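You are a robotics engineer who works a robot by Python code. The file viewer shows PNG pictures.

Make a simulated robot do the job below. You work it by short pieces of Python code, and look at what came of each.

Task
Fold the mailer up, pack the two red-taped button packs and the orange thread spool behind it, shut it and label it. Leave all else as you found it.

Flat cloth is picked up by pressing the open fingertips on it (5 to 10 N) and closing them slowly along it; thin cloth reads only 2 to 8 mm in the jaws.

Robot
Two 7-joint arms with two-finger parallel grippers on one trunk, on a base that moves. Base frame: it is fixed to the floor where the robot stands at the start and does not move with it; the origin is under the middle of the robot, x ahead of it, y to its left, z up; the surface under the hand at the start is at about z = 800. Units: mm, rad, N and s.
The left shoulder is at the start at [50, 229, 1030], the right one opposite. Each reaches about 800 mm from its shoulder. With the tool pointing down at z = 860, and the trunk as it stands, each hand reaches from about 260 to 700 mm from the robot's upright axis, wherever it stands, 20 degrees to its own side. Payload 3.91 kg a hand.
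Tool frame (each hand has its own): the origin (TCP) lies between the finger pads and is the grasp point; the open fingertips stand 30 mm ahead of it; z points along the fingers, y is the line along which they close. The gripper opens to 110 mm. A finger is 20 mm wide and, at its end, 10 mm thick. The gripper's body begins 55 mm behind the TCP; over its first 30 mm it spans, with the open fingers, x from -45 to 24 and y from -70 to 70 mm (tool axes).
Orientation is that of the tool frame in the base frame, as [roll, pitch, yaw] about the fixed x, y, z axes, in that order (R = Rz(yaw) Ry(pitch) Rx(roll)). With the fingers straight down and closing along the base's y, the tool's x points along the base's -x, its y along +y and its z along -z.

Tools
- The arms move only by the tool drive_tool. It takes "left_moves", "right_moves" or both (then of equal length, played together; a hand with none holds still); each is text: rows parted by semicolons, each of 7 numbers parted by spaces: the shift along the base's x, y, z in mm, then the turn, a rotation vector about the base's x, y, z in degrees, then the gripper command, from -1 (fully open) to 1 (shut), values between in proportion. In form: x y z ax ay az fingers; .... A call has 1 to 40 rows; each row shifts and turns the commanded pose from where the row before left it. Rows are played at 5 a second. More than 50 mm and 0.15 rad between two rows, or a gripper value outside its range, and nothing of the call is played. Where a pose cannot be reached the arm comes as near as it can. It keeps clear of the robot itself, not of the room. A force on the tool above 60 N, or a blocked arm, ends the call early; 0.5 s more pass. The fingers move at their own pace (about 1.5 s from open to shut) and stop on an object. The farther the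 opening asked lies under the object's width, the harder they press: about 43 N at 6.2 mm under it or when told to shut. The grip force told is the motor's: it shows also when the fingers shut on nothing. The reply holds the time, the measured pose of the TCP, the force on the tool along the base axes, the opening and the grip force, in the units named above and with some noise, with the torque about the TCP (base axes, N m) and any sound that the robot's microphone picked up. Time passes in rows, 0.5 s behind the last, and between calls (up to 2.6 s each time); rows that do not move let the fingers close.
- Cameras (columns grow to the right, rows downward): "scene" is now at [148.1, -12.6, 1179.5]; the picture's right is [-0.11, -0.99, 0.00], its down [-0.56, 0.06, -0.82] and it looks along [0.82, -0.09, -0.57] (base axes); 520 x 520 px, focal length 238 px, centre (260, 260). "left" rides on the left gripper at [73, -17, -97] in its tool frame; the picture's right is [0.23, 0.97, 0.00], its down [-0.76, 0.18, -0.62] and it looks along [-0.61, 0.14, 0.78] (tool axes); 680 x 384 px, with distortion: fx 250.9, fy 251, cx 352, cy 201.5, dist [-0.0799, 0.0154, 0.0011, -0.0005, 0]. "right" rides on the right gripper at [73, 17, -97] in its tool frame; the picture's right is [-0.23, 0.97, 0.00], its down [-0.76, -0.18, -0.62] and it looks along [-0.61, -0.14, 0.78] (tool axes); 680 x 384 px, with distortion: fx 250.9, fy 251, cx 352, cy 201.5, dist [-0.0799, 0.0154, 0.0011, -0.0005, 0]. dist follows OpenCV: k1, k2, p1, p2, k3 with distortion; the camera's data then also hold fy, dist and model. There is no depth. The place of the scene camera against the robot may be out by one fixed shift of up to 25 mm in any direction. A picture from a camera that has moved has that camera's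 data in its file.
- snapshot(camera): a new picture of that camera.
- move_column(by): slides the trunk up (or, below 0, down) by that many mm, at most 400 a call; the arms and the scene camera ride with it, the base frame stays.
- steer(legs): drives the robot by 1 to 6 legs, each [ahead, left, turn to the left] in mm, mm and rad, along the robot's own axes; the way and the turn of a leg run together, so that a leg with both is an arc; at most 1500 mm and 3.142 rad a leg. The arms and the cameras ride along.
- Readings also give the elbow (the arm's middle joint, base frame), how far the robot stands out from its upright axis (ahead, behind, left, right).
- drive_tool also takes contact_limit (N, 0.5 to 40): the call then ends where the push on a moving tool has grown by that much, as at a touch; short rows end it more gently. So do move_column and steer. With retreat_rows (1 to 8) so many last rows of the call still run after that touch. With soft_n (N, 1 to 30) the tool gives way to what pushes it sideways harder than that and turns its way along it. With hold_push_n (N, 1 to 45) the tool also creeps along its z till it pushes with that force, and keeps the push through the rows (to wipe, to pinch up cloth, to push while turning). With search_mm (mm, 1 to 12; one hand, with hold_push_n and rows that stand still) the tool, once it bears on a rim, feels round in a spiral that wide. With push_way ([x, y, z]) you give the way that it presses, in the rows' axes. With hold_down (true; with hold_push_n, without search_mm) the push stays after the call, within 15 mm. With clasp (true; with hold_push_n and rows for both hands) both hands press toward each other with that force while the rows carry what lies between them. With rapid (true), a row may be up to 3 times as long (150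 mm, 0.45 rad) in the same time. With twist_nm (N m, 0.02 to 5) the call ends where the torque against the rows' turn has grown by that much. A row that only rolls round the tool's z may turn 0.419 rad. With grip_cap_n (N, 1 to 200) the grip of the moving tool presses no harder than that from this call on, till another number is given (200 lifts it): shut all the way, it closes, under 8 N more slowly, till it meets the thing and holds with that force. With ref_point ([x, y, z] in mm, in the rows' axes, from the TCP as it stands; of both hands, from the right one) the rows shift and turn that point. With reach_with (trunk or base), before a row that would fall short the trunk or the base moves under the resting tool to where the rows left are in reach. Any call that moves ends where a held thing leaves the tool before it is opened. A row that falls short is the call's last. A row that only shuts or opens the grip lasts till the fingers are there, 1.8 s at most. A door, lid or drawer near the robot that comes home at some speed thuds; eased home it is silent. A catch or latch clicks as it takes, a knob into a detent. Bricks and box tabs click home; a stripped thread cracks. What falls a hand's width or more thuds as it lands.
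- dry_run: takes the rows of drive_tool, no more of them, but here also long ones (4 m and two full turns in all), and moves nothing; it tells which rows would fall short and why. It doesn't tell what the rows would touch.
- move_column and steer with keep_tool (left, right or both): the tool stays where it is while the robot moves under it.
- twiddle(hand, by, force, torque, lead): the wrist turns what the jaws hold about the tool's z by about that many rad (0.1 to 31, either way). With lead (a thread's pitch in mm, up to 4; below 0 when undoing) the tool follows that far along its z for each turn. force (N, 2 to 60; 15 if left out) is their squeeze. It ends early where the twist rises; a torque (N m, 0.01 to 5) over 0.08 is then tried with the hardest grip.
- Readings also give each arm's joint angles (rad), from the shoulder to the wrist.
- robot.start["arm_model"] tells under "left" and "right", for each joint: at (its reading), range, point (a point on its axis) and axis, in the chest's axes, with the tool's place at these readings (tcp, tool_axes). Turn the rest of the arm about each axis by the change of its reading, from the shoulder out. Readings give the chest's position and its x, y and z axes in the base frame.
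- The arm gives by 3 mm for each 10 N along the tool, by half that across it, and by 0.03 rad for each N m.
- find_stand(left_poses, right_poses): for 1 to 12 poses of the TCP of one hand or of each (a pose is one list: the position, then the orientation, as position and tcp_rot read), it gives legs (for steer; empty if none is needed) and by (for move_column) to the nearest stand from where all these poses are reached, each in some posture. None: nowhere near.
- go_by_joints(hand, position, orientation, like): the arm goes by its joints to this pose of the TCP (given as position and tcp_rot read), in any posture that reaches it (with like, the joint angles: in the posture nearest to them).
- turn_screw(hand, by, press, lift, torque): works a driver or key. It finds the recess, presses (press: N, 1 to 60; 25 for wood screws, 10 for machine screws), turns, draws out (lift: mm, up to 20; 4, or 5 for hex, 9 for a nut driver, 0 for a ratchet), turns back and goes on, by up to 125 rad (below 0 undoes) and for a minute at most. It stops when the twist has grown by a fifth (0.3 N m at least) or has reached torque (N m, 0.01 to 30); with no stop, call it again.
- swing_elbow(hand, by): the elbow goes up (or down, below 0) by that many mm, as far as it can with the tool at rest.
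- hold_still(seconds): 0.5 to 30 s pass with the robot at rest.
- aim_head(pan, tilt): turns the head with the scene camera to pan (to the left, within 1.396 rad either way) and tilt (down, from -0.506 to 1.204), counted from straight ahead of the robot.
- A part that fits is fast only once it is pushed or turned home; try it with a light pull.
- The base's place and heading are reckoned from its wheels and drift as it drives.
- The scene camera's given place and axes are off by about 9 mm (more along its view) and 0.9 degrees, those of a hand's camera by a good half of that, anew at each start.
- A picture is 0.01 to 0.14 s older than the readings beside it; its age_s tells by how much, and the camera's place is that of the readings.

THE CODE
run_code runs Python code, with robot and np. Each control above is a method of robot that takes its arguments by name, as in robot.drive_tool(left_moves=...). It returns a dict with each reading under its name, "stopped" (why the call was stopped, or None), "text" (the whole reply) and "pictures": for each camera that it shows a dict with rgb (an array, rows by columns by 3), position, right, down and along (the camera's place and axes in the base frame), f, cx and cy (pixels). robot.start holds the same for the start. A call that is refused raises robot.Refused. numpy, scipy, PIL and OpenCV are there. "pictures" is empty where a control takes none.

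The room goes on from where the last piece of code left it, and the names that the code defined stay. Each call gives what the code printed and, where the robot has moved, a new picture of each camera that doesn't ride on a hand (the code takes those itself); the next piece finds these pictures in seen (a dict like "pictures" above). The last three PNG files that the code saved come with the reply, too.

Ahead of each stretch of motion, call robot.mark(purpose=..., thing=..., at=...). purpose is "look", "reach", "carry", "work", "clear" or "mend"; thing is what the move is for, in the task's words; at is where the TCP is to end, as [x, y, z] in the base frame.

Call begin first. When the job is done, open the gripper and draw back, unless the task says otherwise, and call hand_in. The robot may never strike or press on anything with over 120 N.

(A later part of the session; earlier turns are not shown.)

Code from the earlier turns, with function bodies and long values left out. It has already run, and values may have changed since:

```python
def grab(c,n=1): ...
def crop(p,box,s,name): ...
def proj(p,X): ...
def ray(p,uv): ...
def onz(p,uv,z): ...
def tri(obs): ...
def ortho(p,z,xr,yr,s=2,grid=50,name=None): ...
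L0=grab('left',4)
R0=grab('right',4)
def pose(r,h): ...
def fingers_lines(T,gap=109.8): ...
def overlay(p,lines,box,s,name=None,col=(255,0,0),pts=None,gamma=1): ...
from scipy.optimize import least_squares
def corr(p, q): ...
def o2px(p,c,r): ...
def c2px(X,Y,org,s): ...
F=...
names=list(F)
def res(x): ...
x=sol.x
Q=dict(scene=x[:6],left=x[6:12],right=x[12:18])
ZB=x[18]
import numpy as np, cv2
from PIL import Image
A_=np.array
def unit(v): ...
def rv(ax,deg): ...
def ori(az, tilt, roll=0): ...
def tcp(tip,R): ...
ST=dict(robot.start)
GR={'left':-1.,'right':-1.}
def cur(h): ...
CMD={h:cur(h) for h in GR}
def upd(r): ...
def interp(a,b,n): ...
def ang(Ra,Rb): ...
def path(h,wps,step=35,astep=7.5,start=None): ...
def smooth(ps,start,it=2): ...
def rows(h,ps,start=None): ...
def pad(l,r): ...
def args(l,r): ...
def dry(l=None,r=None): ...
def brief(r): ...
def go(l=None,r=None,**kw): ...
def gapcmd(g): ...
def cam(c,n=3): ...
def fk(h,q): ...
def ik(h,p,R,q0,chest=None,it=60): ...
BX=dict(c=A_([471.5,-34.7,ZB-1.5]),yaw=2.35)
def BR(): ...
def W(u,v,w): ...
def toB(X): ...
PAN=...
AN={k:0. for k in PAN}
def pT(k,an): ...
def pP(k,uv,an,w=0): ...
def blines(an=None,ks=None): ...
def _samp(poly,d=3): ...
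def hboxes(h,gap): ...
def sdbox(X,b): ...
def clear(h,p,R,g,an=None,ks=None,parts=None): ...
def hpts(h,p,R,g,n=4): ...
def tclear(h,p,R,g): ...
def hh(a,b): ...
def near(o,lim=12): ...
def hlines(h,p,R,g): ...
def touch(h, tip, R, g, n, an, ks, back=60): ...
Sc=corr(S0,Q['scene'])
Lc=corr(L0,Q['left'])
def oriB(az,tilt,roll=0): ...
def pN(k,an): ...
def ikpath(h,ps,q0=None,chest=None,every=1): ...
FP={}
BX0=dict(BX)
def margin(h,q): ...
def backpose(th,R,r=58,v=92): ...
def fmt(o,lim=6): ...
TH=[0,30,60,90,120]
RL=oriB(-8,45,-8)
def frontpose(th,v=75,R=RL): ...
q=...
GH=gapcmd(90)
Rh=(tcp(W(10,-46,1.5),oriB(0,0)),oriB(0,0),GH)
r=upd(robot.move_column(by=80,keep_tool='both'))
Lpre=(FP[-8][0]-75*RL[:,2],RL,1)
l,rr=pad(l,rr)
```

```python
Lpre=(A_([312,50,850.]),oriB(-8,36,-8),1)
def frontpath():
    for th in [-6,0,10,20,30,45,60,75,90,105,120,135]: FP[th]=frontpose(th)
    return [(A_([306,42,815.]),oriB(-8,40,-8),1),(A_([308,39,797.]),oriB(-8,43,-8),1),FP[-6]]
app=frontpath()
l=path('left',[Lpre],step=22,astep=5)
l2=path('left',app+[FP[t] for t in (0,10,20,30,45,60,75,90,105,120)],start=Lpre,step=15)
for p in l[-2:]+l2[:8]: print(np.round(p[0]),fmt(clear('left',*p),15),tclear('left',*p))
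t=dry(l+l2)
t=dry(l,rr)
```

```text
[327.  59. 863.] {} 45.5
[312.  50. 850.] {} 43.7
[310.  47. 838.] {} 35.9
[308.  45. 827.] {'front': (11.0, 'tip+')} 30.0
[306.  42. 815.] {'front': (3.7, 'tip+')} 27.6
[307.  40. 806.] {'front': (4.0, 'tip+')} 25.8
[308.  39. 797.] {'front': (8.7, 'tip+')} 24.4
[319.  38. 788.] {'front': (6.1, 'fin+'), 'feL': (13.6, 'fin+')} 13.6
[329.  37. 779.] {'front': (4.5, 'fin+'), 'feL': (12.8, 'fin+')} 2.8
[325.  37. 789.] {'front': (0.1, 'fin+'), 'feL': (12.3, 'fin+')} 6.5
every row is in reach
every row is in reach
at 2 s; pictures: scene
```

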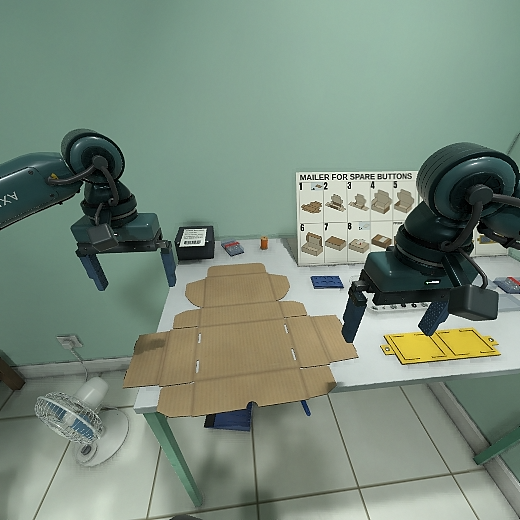

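```python
VIEWS=[]
def keep(tag):
    d=dict(tag=tag,L=grab('left',3),R=grab('right',3),S=grab('scene',3),TL=cur('left'),TR=cur('right'));VIEWS.append(d);return d
v1=keep('up80')
robot.mark(purpose='reach',thing='mailer',at=Rh[0].tolist())
r=go(l,rr)
v2=keep('above')
r=go(r=path('right',[(Rh[0]+[0,0,-8],None)],step=3),contact_limit=3)
print('tip z',cur('right')[0][2]-30)
r=go(r=[(CMD['right'][0],CMD['right'][1],GH)]*5,hold_push_n=10,hold_down=True)
v3=keep('held')
overlay(corr(v3['L'],Q['left']),blines(),(0,0,680,384),2,'a.png')
overlay(corr(v3['R'],Q['right']),blines(),(0,0,680,384),2,'b.png')
overlay(corr(v3['S'],Q['scene']),blines()+hlines('left',*cur('left'),1)[:12]+hlines('right',*cur('right'),GH)[:12],(80,200,420,480),4,'c.png')
```

```text
t 4.8 stopped: None | left joints allow a turn about the tool's z of: [2.793, -4.538] / right joints allow a turn about the tool's z of: [5.236, -0.873]
  left [309.7  50.2 851.2] err [-2.3  0.2  1.2] 0.2deg F [-0.1, 0.5, -0.8] gap 0.0 30.0 q [1.312, 0.389, -1.862, 2.436, -2.604, 1.766, -1.185]
  right [483.1 -82.8 844. ] err [-0.3 -2.5  1.2] 0.4deg F [-0.5, 0.4, -1.0] gap 90.2 0.0 q [1.307, 0.433, -1.456, 1.546, -1.806, 1.573, -2.082]
t 6.4 stopped: stopped in row 5 (right hand): the force on the tool changed by as much as was asked; the commanded pose now lies on the row's line, as far along as the tool got | right joints allow a turn about the tool's z of: [5.236, -0.873] / stopped in row 5 (right hand): the force on the tool changed by as much as was asked; the commanded pose now lies on the row's line, as far along as the tool got
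  left [309.9  50.4 851.3] err [-2.1  0.4  1.3] 0.3deg F [-0.5, -0.5, 0.3] gap 0.0 30.0 q [1.314, 0.391, -1.861, 2.436, -2.601, 1.766, -1.187]
  right [483.8 -80.8 833.2] err [ 0.4 -0.5 14.4] 0.3deg F [-0.1, -0.4, 1.0] gap 90.2 0.0 q [1.292, 0.426, -1.466, 1.534, -1.82, 1.552, -2.086]
tip z 803.2
t 7.6 stopped: None | right joints allow a turn about the tool's z of: [5.411, -0.873]
  left [309.4  50.3 851.4] err [-2.6  0.3  1.4] 0.3deg F [0.6, 0.1, 0.5] gap 0.0 30.6 q [1.312, 0.391, -1.861, 2.435, -2.602, 1.765, -1.187]
  right [483.7 -80.8 833. ] err [-0.1  0.  -0.2] 0.3deg F [-2.4, -2.1, 9.7] gap 90.1 0.1 q [1.292, 0.428, -1.466, 1.534, -1.824, 1.548, -2.086]
at 8 s; pictures: scene, a.png, b.png, c.png
```

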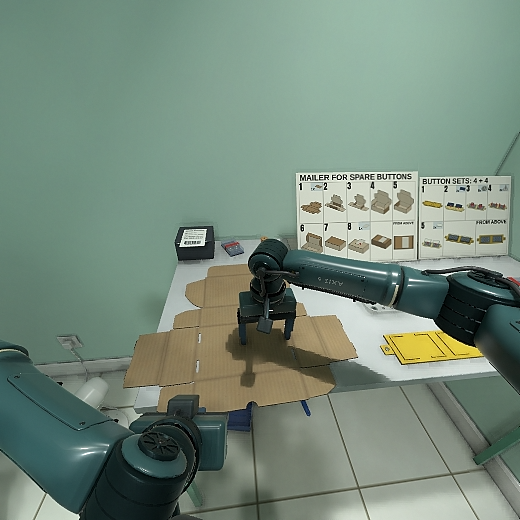

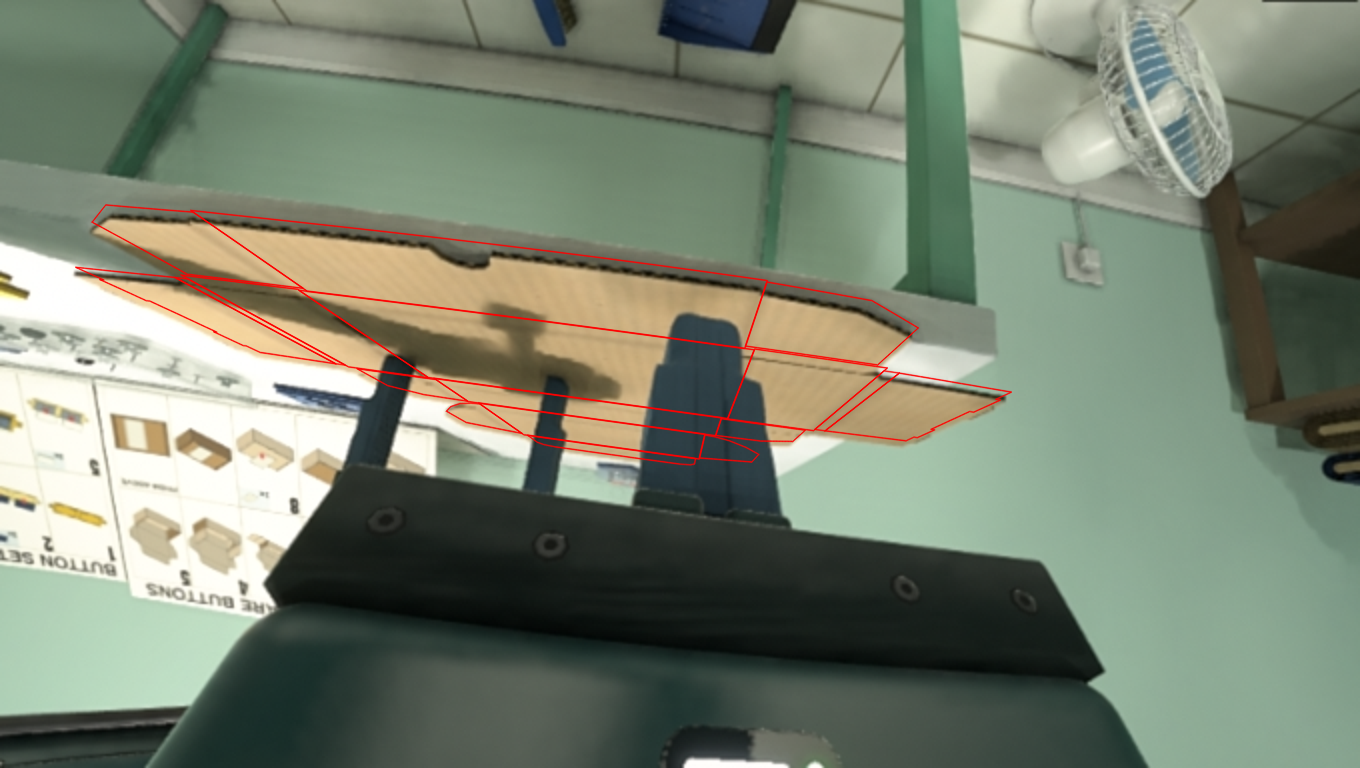

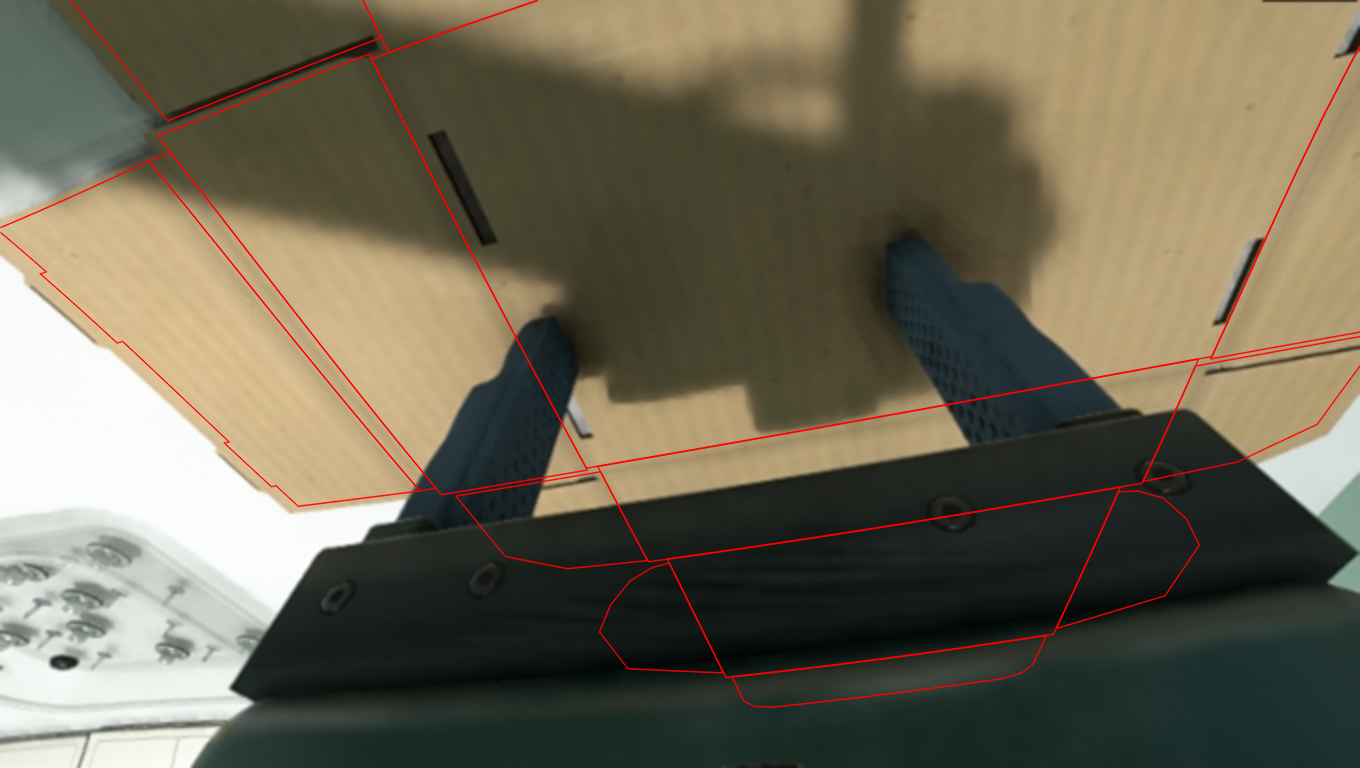

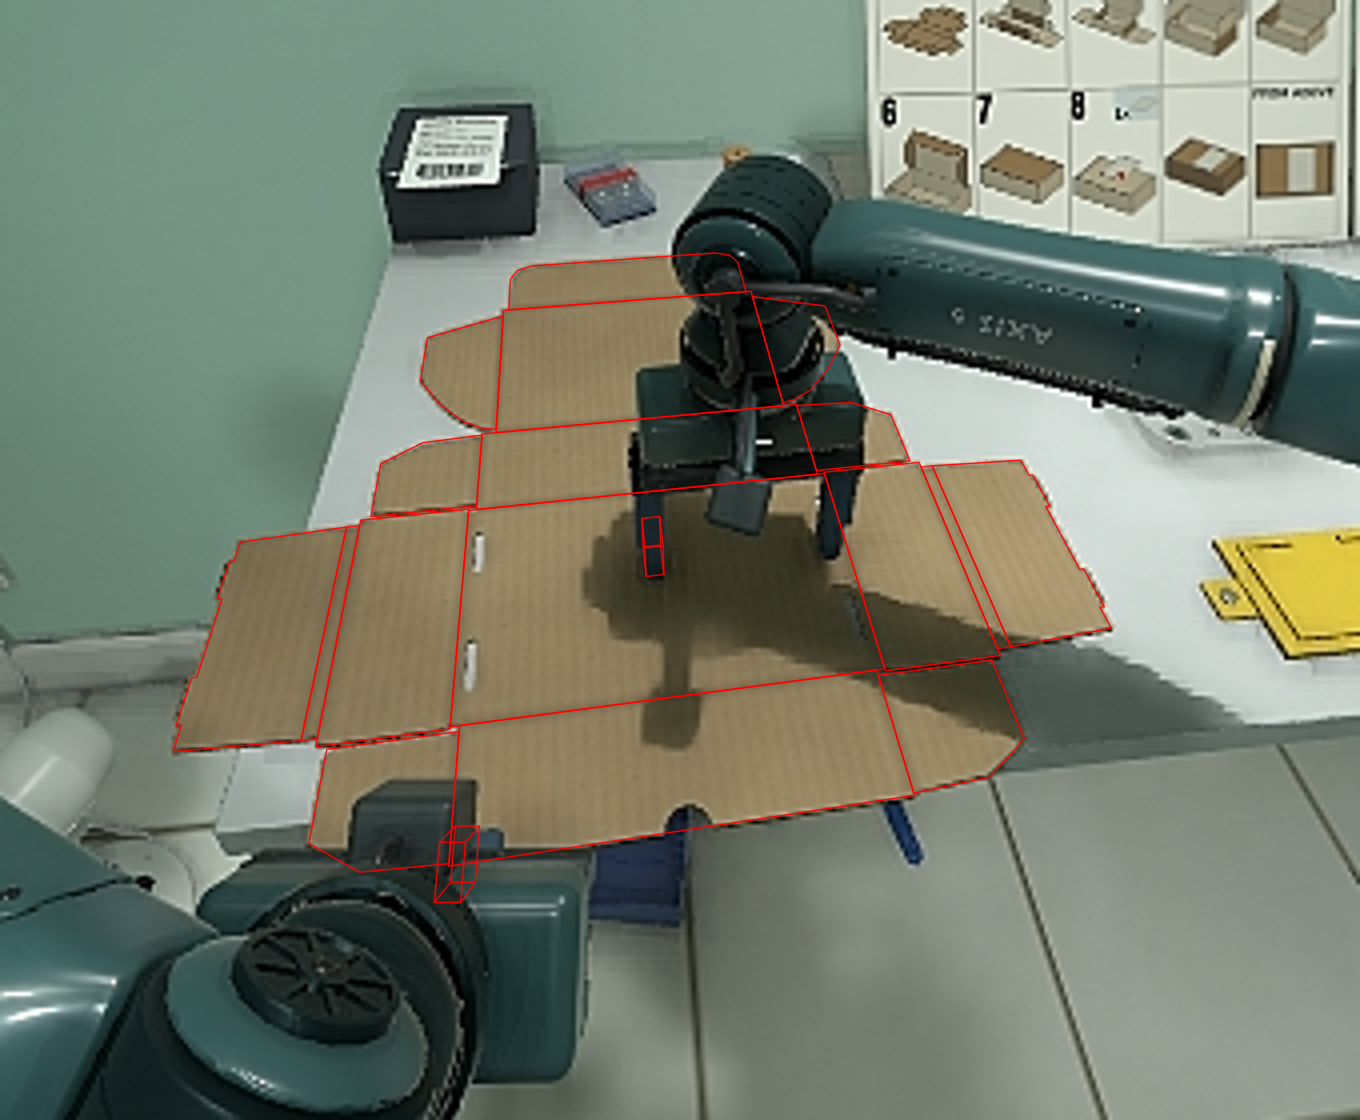

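```python
Pn=dict(zip(names,x[24:].reshape(-1,2)))
def patch(p,c,z,hw,s=3): 
    g=cv2.cvtColor(ortho(p,z,(c[0]-hw,c[0]+hw),(c[1]-hw,c[1]+hw),s,grid=0),cv2.COLOR_RGB2HSV)[...,1].astype(np.float32);return cv2.GaussianBlur(g,(0,0),2)
ref={k:(corr(R0,Q['right']) if 'R' in F[k] else corr(L0,Q['left'])) for k in names}
extra=[]
for v in (v1,v2,v3):
    for c,cn in (('S','scene'),('L','left'),('R','right')):
        p=corr(v[c],Q[cn])
        for k in names:
            c0=np.round(Pn[k]);u=proj(p,[*c0,802])[0]
            if not(8<u[0]<p['rgb'].shape[1]-8 and 8<u[1]<p['rgb'].shape[0]-8): continue
            d=unit(A_([*c0,802])-p['position'])
            if d[2]>-.45: continue
            zz=ZB if c=='S' or v is v1 else 802
            T=patch(ref[k],c0,ZB,18);I=patch(p,c0,zz,26)
            m=cv2.matchTemplate(I,T,cv2.TM_CCOEFF_NORMED);_,mx,_,loc=cv2.minMaxLoc(m)
            if mx<.8: continue
            X=[Pn[k][0]-(loc[1]-24)/3,Pn[k][1]-(loc[0]-24)/3,zz]
            extra.append((k,c,v[c],proj(p,X)[0]));print(v['tag'],c,k,round(mx,2),np.round(A_(X[:2])-Pn[k],1),end=' ; ')
print()
def res2(x):
    r=list(res(x));r[-2]=(x[18]-802.7)/.4
    q=dict(S=x[:6],L=x[6:12],R=x[12:18]);P_=x[24:].reshape(-1,2)
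    for k,c,p,u in extra: r+=list((proj(corr(p,q[c]),[*P_[names.index(k)],x[18]])[0]-u)/(.5 if c=='S' else .9))
    return A_(r)
sol2=least_squares(res2,x,loss='soft_l1',x_scale='jac');x2=sol2.x
print(x2[:18].reshape(3,6),x2[18:24],np.sqrt(np.mean(res2(x2)**2)));print(np.round(res2(x2),1))
for k,pn in zip(names,x2[24:].reshape(-1,2)): print(k,pn,end=';')
Q=dict(scene=x2[:6],left=x2[6:12],right=x2[12:18]);ZB=803
crop(v3['S'],(290,165,520,270),6.5,'a.png')
Image.fromarray(v3['L']['rgb'][190:310,0:220][::-1,::-1]).resize((1320,720),Image.BICUBIC).save('b.png')
```

```text
up80 S lrs 0.97 [-0.7  0.7] ; up80 S lfs 0.97 [-1.3  0.3] ; up80 S rrs 0.98 [-0.7  1. ] ; up80 S rfs 0.98 [-1.3  0.7] ; up80 S rre 1.0 [-1.3  0.7] ; up80 S lre 1.0 [-1.  -0.3] ; up80 S rir 0.96 [0.  3.7] ; up80 S rif 0.98 [-1.   0.3] ; up80 S lir 0.93 [-2.3 -0.3] ; up80 S lif 0.93 [-0.7  0. ] ; up80 S rw 1.0 [-2.  1.] ; up80 S lw 1.0 [-2.  -0.7] ; up80 S rfe 0.98 [-0.3  0. ] ; up80 L lrs 0.98 [0.3 0. ] ; up80 L rrs 0.94 [0.  0.7] ; up80 L rre 1.0 [-0.3 -0.7] ; up80 L lre 1.0 [ 0.3 -0.7] ; up80 L lir 1.0 [ 0.  -0.7] ; up80 L lif 1.0 [ 0.  -0.7] ; up80 L rw 1.0 [-0.7 -1.3] ; up80 L lw 1.0 [ 0. -1.] ; up80 R lrs 1.0 [1.3 2.3] ; up80 R lfs 1.0 [1.  2.3] ; up80 R rrs 1.0 [1.3 1.7] ; up80 R rfs 1.0 [1.  1.7] ; up80 R rre 1.0 [1.7 1.7] ; up80 R lre 1.0 [1.3 2.7] ; up80 R rir 1.0 [1.3 1.3] ; up80 R rif 1.0 [1.3 1. ] ; up80 R notch 1.0 [0.7 1.7] ; up80 R rfe 0.99 [1.  1.3] ; above S lrs 0.96 [-1.3  0.3] ; above S lfs 0.96 [-1.3  0.3] ; above S rfs 0.92 [-1.   0.7] ; above S rre 0.88 [-6.7 -2.3] ; above S lre 1.0 [-0.7 -0.3] ; above S rir 1.0 [-0.7  0.7] ; above S rif 0.97 [-1.   0.3] ; above S lir 0.94 [-2.7 -1. ] ; above S lif 0.94 [0. 0.] ; above S lw 1.0 [-2.  -0.7] ; above S rfe 0.92 [ 1.3 -0.3] ; above R lrs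 0.87 [-0.7 -3. ] ; above R rrs 0.81 [-0.3  1.7] ; above R rfs 0.85 [-0.7  2. ] ; above R lre 0.99 [-2.  -3.3] ; above R rir 1.0 [-2.  3.] ; above R rif 0.98 [0.3 2.7] ; held S lrs 0.97 [-0.7  0.7] ; held S lfs 0.97 [-1.   0.7] ; held S rfs 0.92 [-1.3  0.7] ; held S rre 0.96 [-2.7 -1.3] ; held S lre 1.0 [-1.  0.] ; held S rir 1.0 [-0.7  0.7] ; held S rif 0.98 [-1.   0.7] ; held S lir 0.94 [-2.7 -0.7] ; held S lif 0.93 [-0.7  0. ] ; held S lw 1.0 [-2.  -0.7] ; held S rfe 0.92 [1. 0.] ; held R lrs 0.83 [-0.7 -2.7] ; held R rir 1.0 [-2.   3.7] ; 
[[12.197  8.807 -4.483  0.006  0.013 -0.015]
 [-0.878 -3.975 -8.082 -0.006  0.002  0.002]
 [-4.828  4.928  8.125 -0.007  0.009  0.004]] [801.432  22.601  46.24   25.369 -62.37    9.266] 0.7345406351703165
[ 0.  -0.3  0.2  0.5  0.3  0.6 -0.5  0.2  1.   0.1 -0.9  0.2 -0.2  0.4  2.1  1.1 -0.2  0.3  2.1  0.1  0.6  0.5 -0.6 -0.6  0.5  0.7 -0.2  0.6  0.1  1.  -0.4
 -0.1  0.  -0.1  0.7  0.6 -0.1 -0.4  0.9  0.7  0.1  0.2 -0.2 -0.6  0.3 -1.2  0.1 -0.6  1.3 -1.5  1.7 -0.2  0.3  0.5 -0.1 -0.1  0.5  0.3 -0.4  0.3  0.2  0.1
  1.7  1.9 -0.3 -1.3  0.1 -0.1  0.   0.2 -0.3  0.5 -0.1  0.2  0.1 -0.2  0.1  0.6 -0.1  0.2 -0.5  0.5  0.3  0.4 -0.4  0.8 -0.6  0.7 -0.3  0.7  0.   0.3  0.3
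 -0.3  0.2 -0.5  1.4 -0.3  1.3  0.4 -0.7  0.  -0.4  0.4  0.7 -1.1  0.8 -1.1 -1.6  0.4 -1.6 -0.5 -0.1 -0.5 -0.9 -0.   1.1 -0.2 -0.2 -0.6 -0.2  0.   0.8  0.6
 -0.3  0.5  1.1 -1.2 -0.2 -1.  -2.  -0.9  0.3  0.3 -1.2  1.2  2.  -0.9  1.2  0.5 -3.2 -0.7  0.2 -0.   0.2 -0.3  0.1  0.  -0.1 -0.1  0.3  0.2 -0.5  0.2  2.6
  0.6 -0.1 -0.3  0.1 -0.5 -0.  -0.5  0.5  0.1 -0.2  0.2 -0.1 -0.3 -0.2 -0.1 -0.5  0.   0.4  0.1  0.5  0.2  0.4 -0.2  0.6 -0.1  1.   0.5  0.3  0.4 -1.1 -0.1
 -1.1 -0.5 -0.4 -0.1 -0.4 -0.5 -1.2 -0.3 -1.5 -0.3 -0.8 -0.2 -0.6 -0.4 -0.8 -0.3 -0.6  0.1 -0.1 -0.5  0.2 -0.3 -0.   0.1 -2.9 -2.5 -0.6  0.4  0.2  0.4 -0.1
 -0.3 -0.4 -0.7 -0.3  0.2 -0.2  0.2  0.2  1.5  0.4 -0.7 -0.5 -0.9 -1.   0.4 -1.8 -1.   0.6  0.  -0.4 -0.5  0.2 -0.   0.5  0.  -0.1 -0.1 -1.4 -0.4 -0.3  0.2
  0.2  0.4  0.2 -0.3 -0.1 -0.7 -0.  -0.5 -0.2  0.2  0.4  1.1 -0.4 -0.7  0.1  0. ]
lrs [501.924  68.181];lfs [431.485  65.227];rrs [ 510.681 -134.455];rfs [ 439.928 -137.487];rre [ 589.095 -197.911];lre [575.387 136.204];rir [ 541.221 -271.866];rif [ 419.49  -275.942];lir [520.943 205.041];lif [400.446 200.035];notch [351.564 -40.834];rw [ 710.663 -177.316];lw [697.273 124.47 ];rfe [ 365.33  -206.656];
at 8 s; pictures: a.png, b.png
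```

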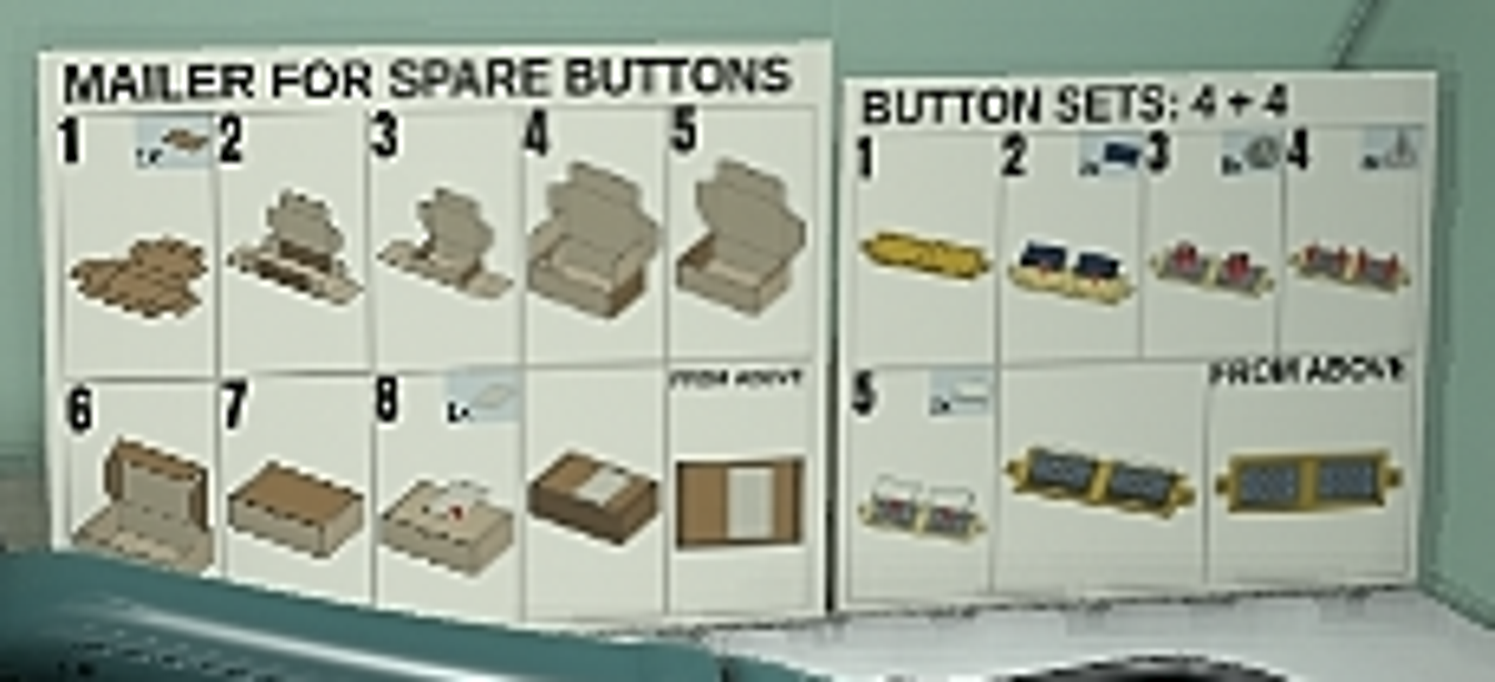

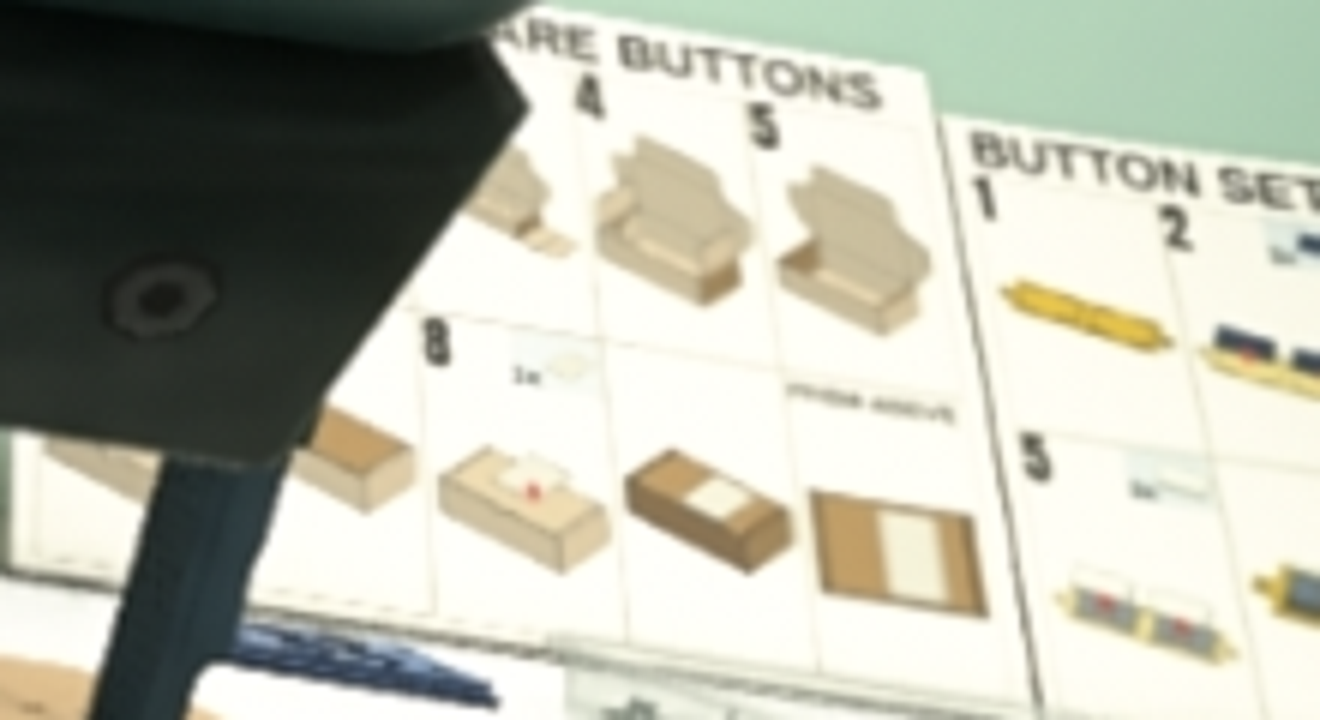

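```python
BX.update(c=A_([471.0,-34.6,801.5]),yaw=2.42);BX0=dict(BX)
TAB=A_([[362,955],[-1100,170],[770,800]])
for k in PAN:
    par,o,ax,poly=PAN[k];sc=A_([.997,.993])
    PAN[k]=(par,None if o is None else tuple(A_(o)*sc),ax,[tuple(A_(p)*sc) for p in poly])
SMP={k:_samp(PAN[k][3]) for k in PAN}
app=frontpath()
app=[(A_([306,42,821.]),oriB(-8,40,-8),1),(A_([308,39,803.]),oriB(-8,43,-8),1),(FP[-6][0]+[-4,0,1],RL,1)]
l=path('left',app+[FP[t] for t in (0,10,20,30,45,60,75,90,105)]+[frontpose(118)],step=16)
print([tclear('left',*p) for p in l]);t=dry(l)
assert 'every row' in t
robot.mark(purpose='work',thing='mailer front wall',at=l[-1][0].tolist())
r=go(l)
def show(an=None,box=(60,180,420,500),s=4,hands=False,gam=.8):
    v=keep('x');L=blines(an)
    overlay(corr(v['L'],Q['left']),L,(0,0,680,384),2,'a.png',gamma=gam)
    overlay(corr(v['R'],Q['right']),L,(0,0,680,384),2,'b.png',gamma=gam)
    overlay(corr(v['S'],Q['scene']),L,box,s,'c.png',gamma=gam);return v
v=show({'front':118})
```

```text
[np.float64(31.5), np.float64(28.6), np.float64(26.8), np.float64(25.4), np.float64(16.9), np.float64(8.5), np.float64(8.0), np.float64(8.6), np.float64(9.8), np.float64(15.3), np.float64(17.1), np.float64(20.1), np.float64(28.3), np.float64(36.1), np.float64(40.6), np.float64(40.9), np.float64(37.9)]
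every row is in reach
t 11.4 stopped: None | left joints allow a turn about the tool's z of: [2.618, -4.538]
  left [396.7  38.7 869.9] err [-0.  -1.6  3.8] 0.3deg F [0.8, -0.3, 0.2] gap 0.0 29.8 q [1.585, 0.358, -2.009, 2.255, -2.597, 1.517, -1.145]
  right [483.8 -80.7 833. ] err [0.1 0.1 0. ] 0.3deg F [2.0, 1.1, 9.8] gap 90.0 0.0 q [1.29, 0.428, -1.468, 1.538, -1.827, 1.546, -2.079]
at 11 s; pictures: scene, a.png, b.png, c.png
```

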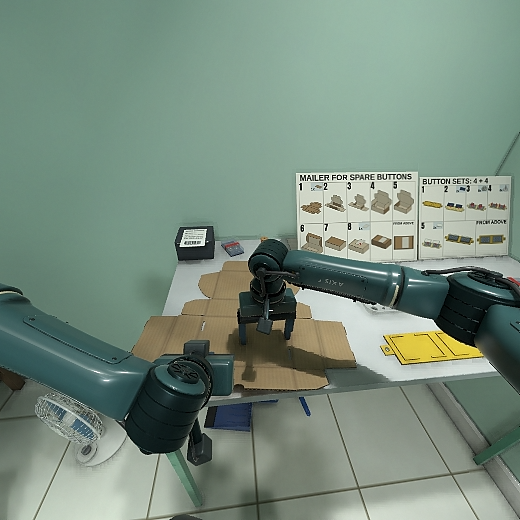

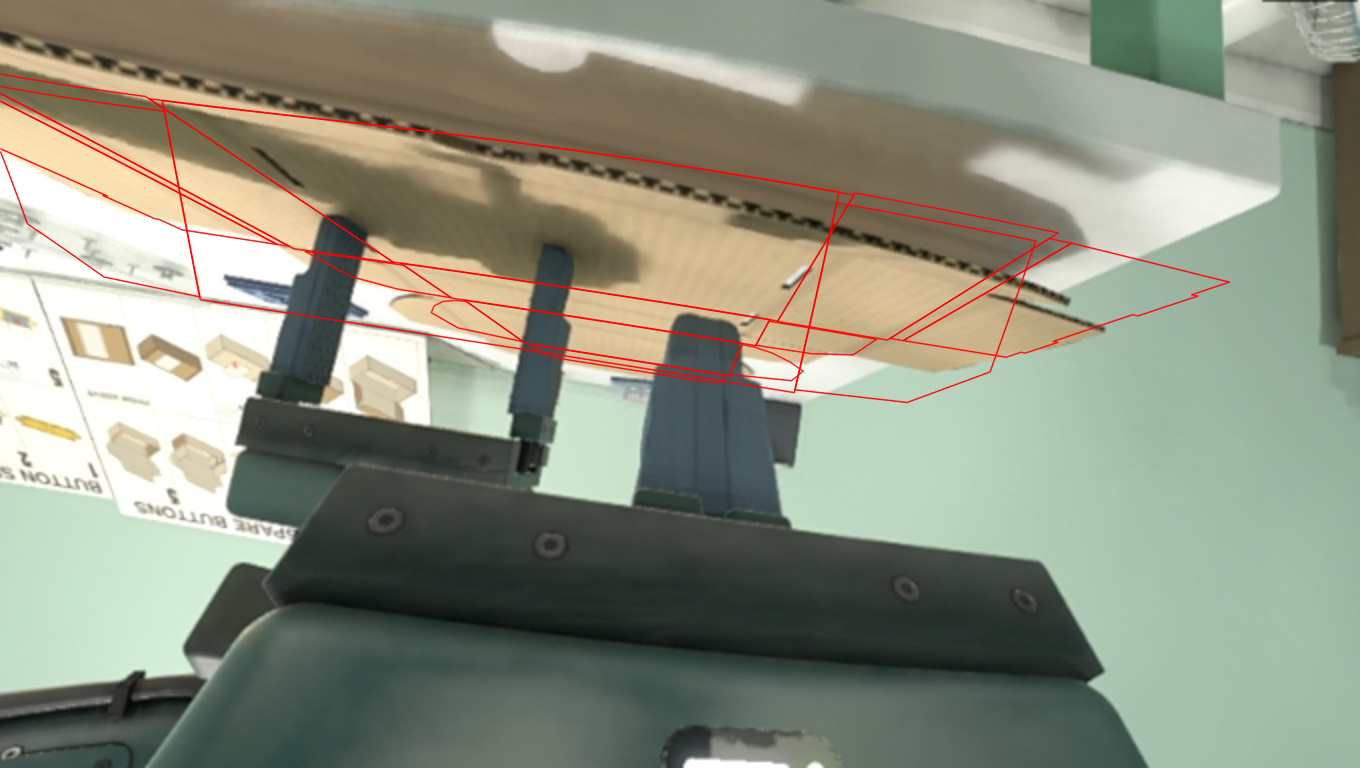

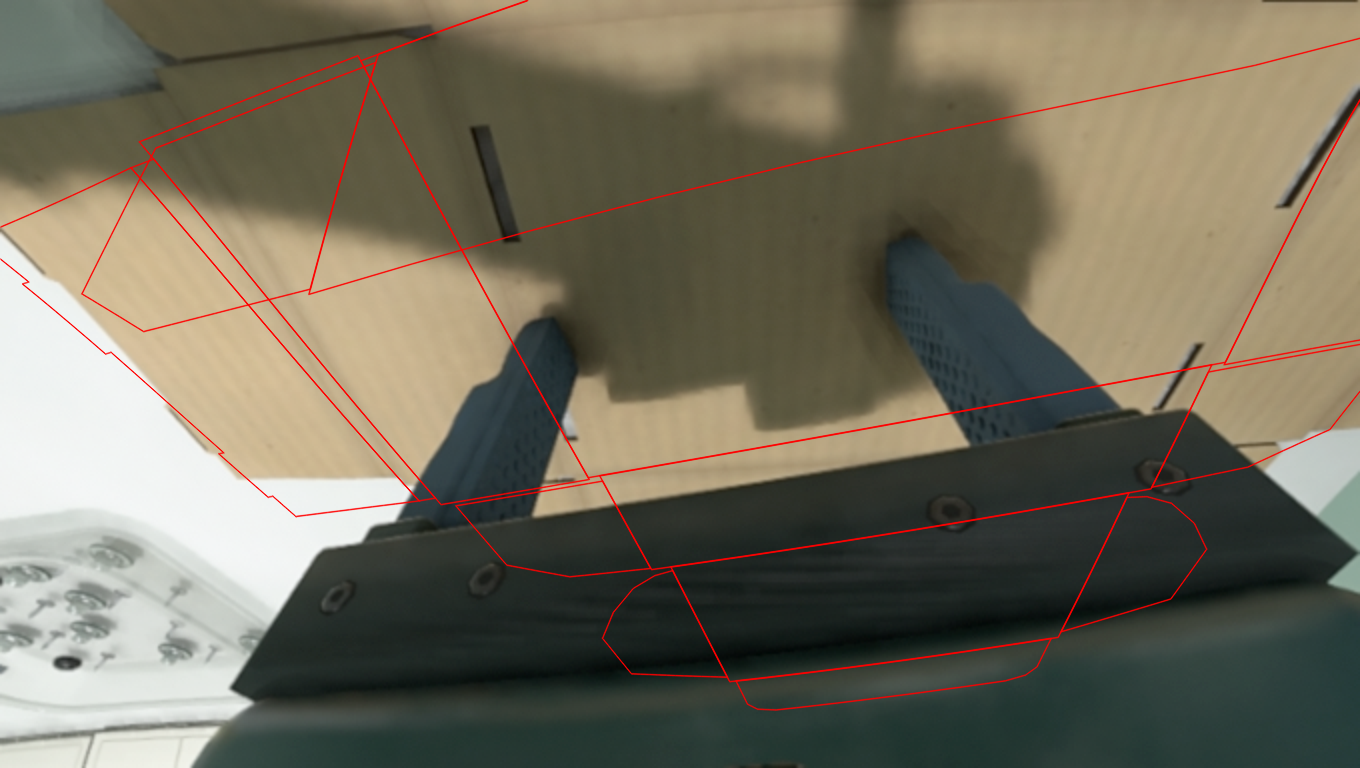

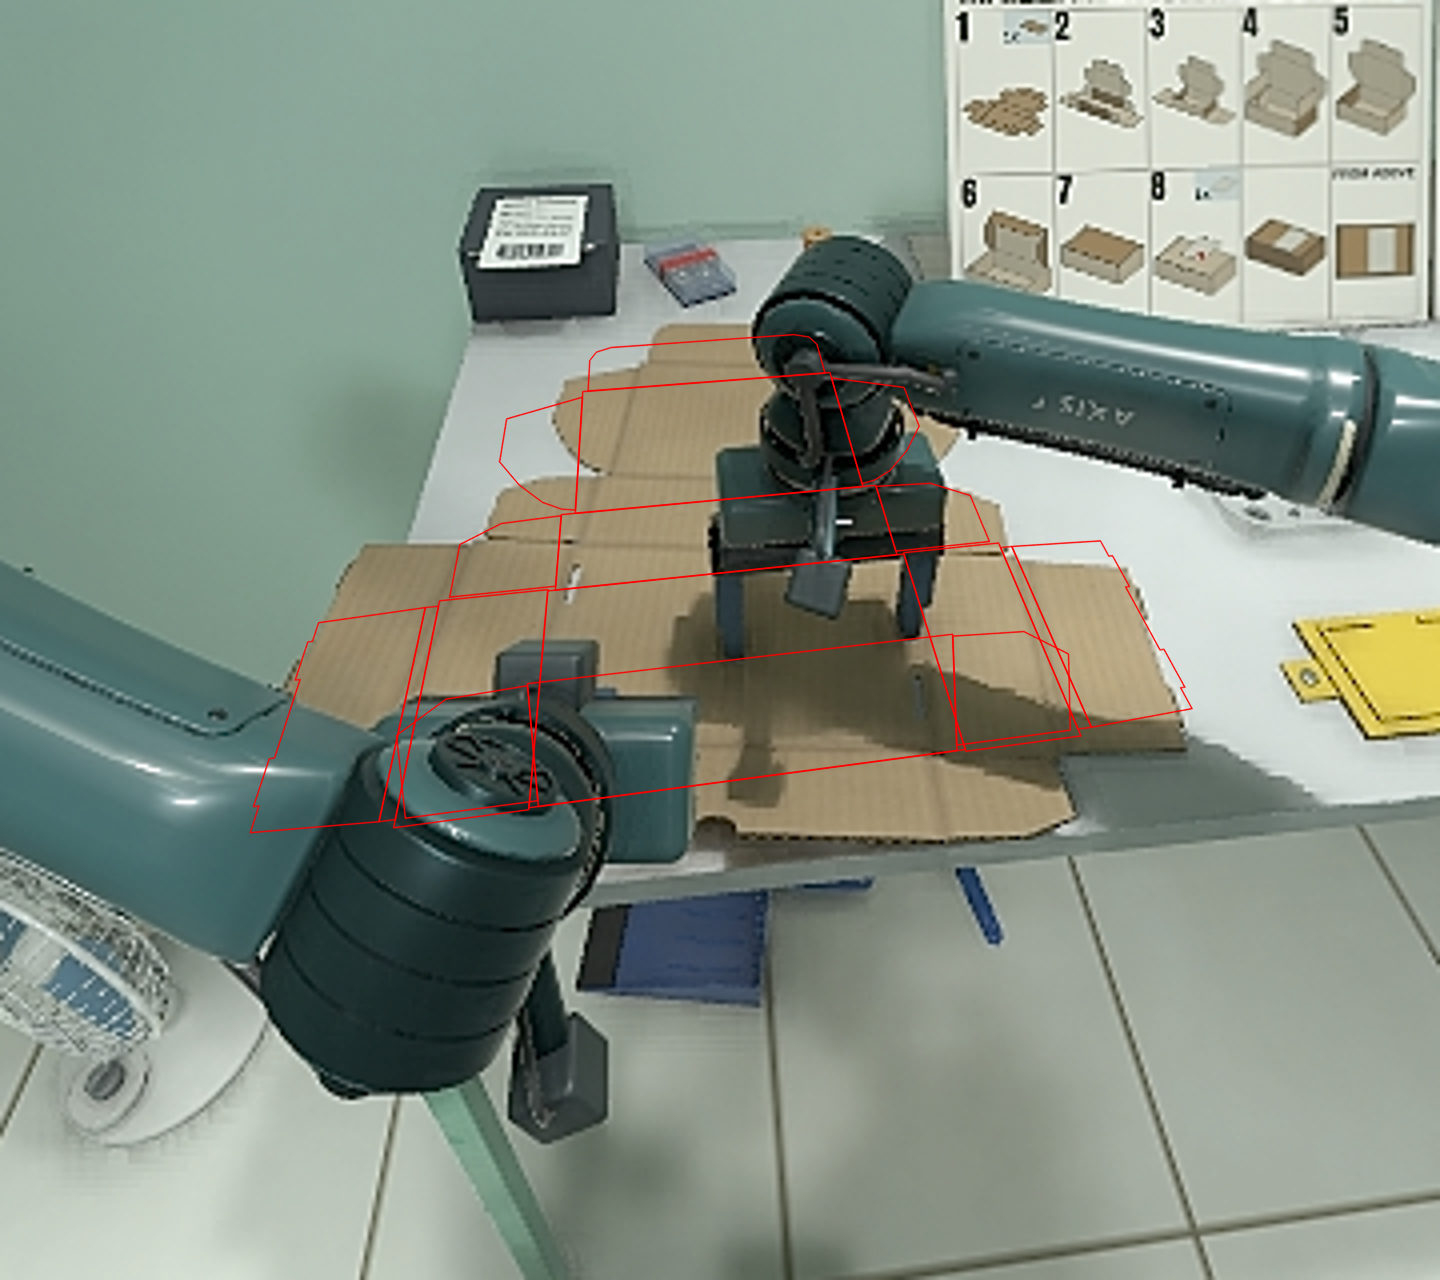

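```python
def fit(v,picks,free=(),pose=True,apply=True,box=(60,180),s=4):
    C=dict(L=corr(v['L'],Q['left']),R=corr(v['R'],Q['right']),S=corr(v['S'],Q['scene']))
    old=dict(BX);obs=[(C[c],k,uv,c2px(*px,(0,0),2) if c!='S' else c2px(*px,box,s),1 if c!='S' else .6) for c,k,uv,px in picks]
    def f(x):
        BX.update(c=A_([x[0],x[1],old['c'][2]]),yaw=x[2]);an={**AN,**dict(zip(free,x[3:]))}
        r=[(proj(p,pP(k,[uv],an,1))[0]-u)/w for p,k,uv,u,w in obs]
        return np.r_[np.ravel(r),(x-x0)/A_([1e3 if pose else .3]*3+[200]*len(free))]
    x0=A_([*old['c'][:2],old['yaw'],*[AN[k] for k in free]],float)
    so=least_squares(f,x0,loss='soft_l1');print('fit',so.x,'res',np.round(f(so.x)[:2*len(obs)],1))
    if apply: AN.update(zip(free,so.x[3:]))
    else: BX.update(old)
    return so.x
AN['front']=20
fit(v,[('R','base',(-35,-101.3),(496,183)),('R','base',(35,101.3),(1179,376)),('R','inR',(61,-238.3),(236,476)),('S','base',(35,101.3),(573,583)),('S','inR',(-61,-238.3),(1185,748)),('S','inL',(61,238.3),(362,546)),('S','feR',(-112,-167),(1074,818)),('S','front',(-118,0),(713,818)),('L','feL',(-112,167),(1068,300))],free=['front'])
print(ST['right_ft_torque'],ST['right_ft_force'],ST['right_tcp_rot'])
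for s_ in(1,-1): print(toB(cur('right')[0]+cur('right')[1]@[0,s_*50,30]))
print(toB(cur('left')[0]+cur('left')[1]@[0,0,30]),fmt(clear('left',*cur('left'),1),30))
v=show()
```

```text
fit [487.761 -32.888  -7.54   21.623] res [-0.1  0.7  0.3  0.4 -0.   1.8 -0.1  0.4  0.8  1.4  0.9 -0.6  0.   1.2  0.9  0.   4.1  1.2]
[-0.1, 0.04, -0.11] [2.0, 1.1, 9.8] [3.141, 0.003, -3.105]
[-5.938  1.408  1.53 ]
[ 10.803 -97.18    1.471]
[-78.392  59.787  47.263] {'front': (28.9, 'tip+')}
at 11 s; pictures: a.png, b.png, c.png
```

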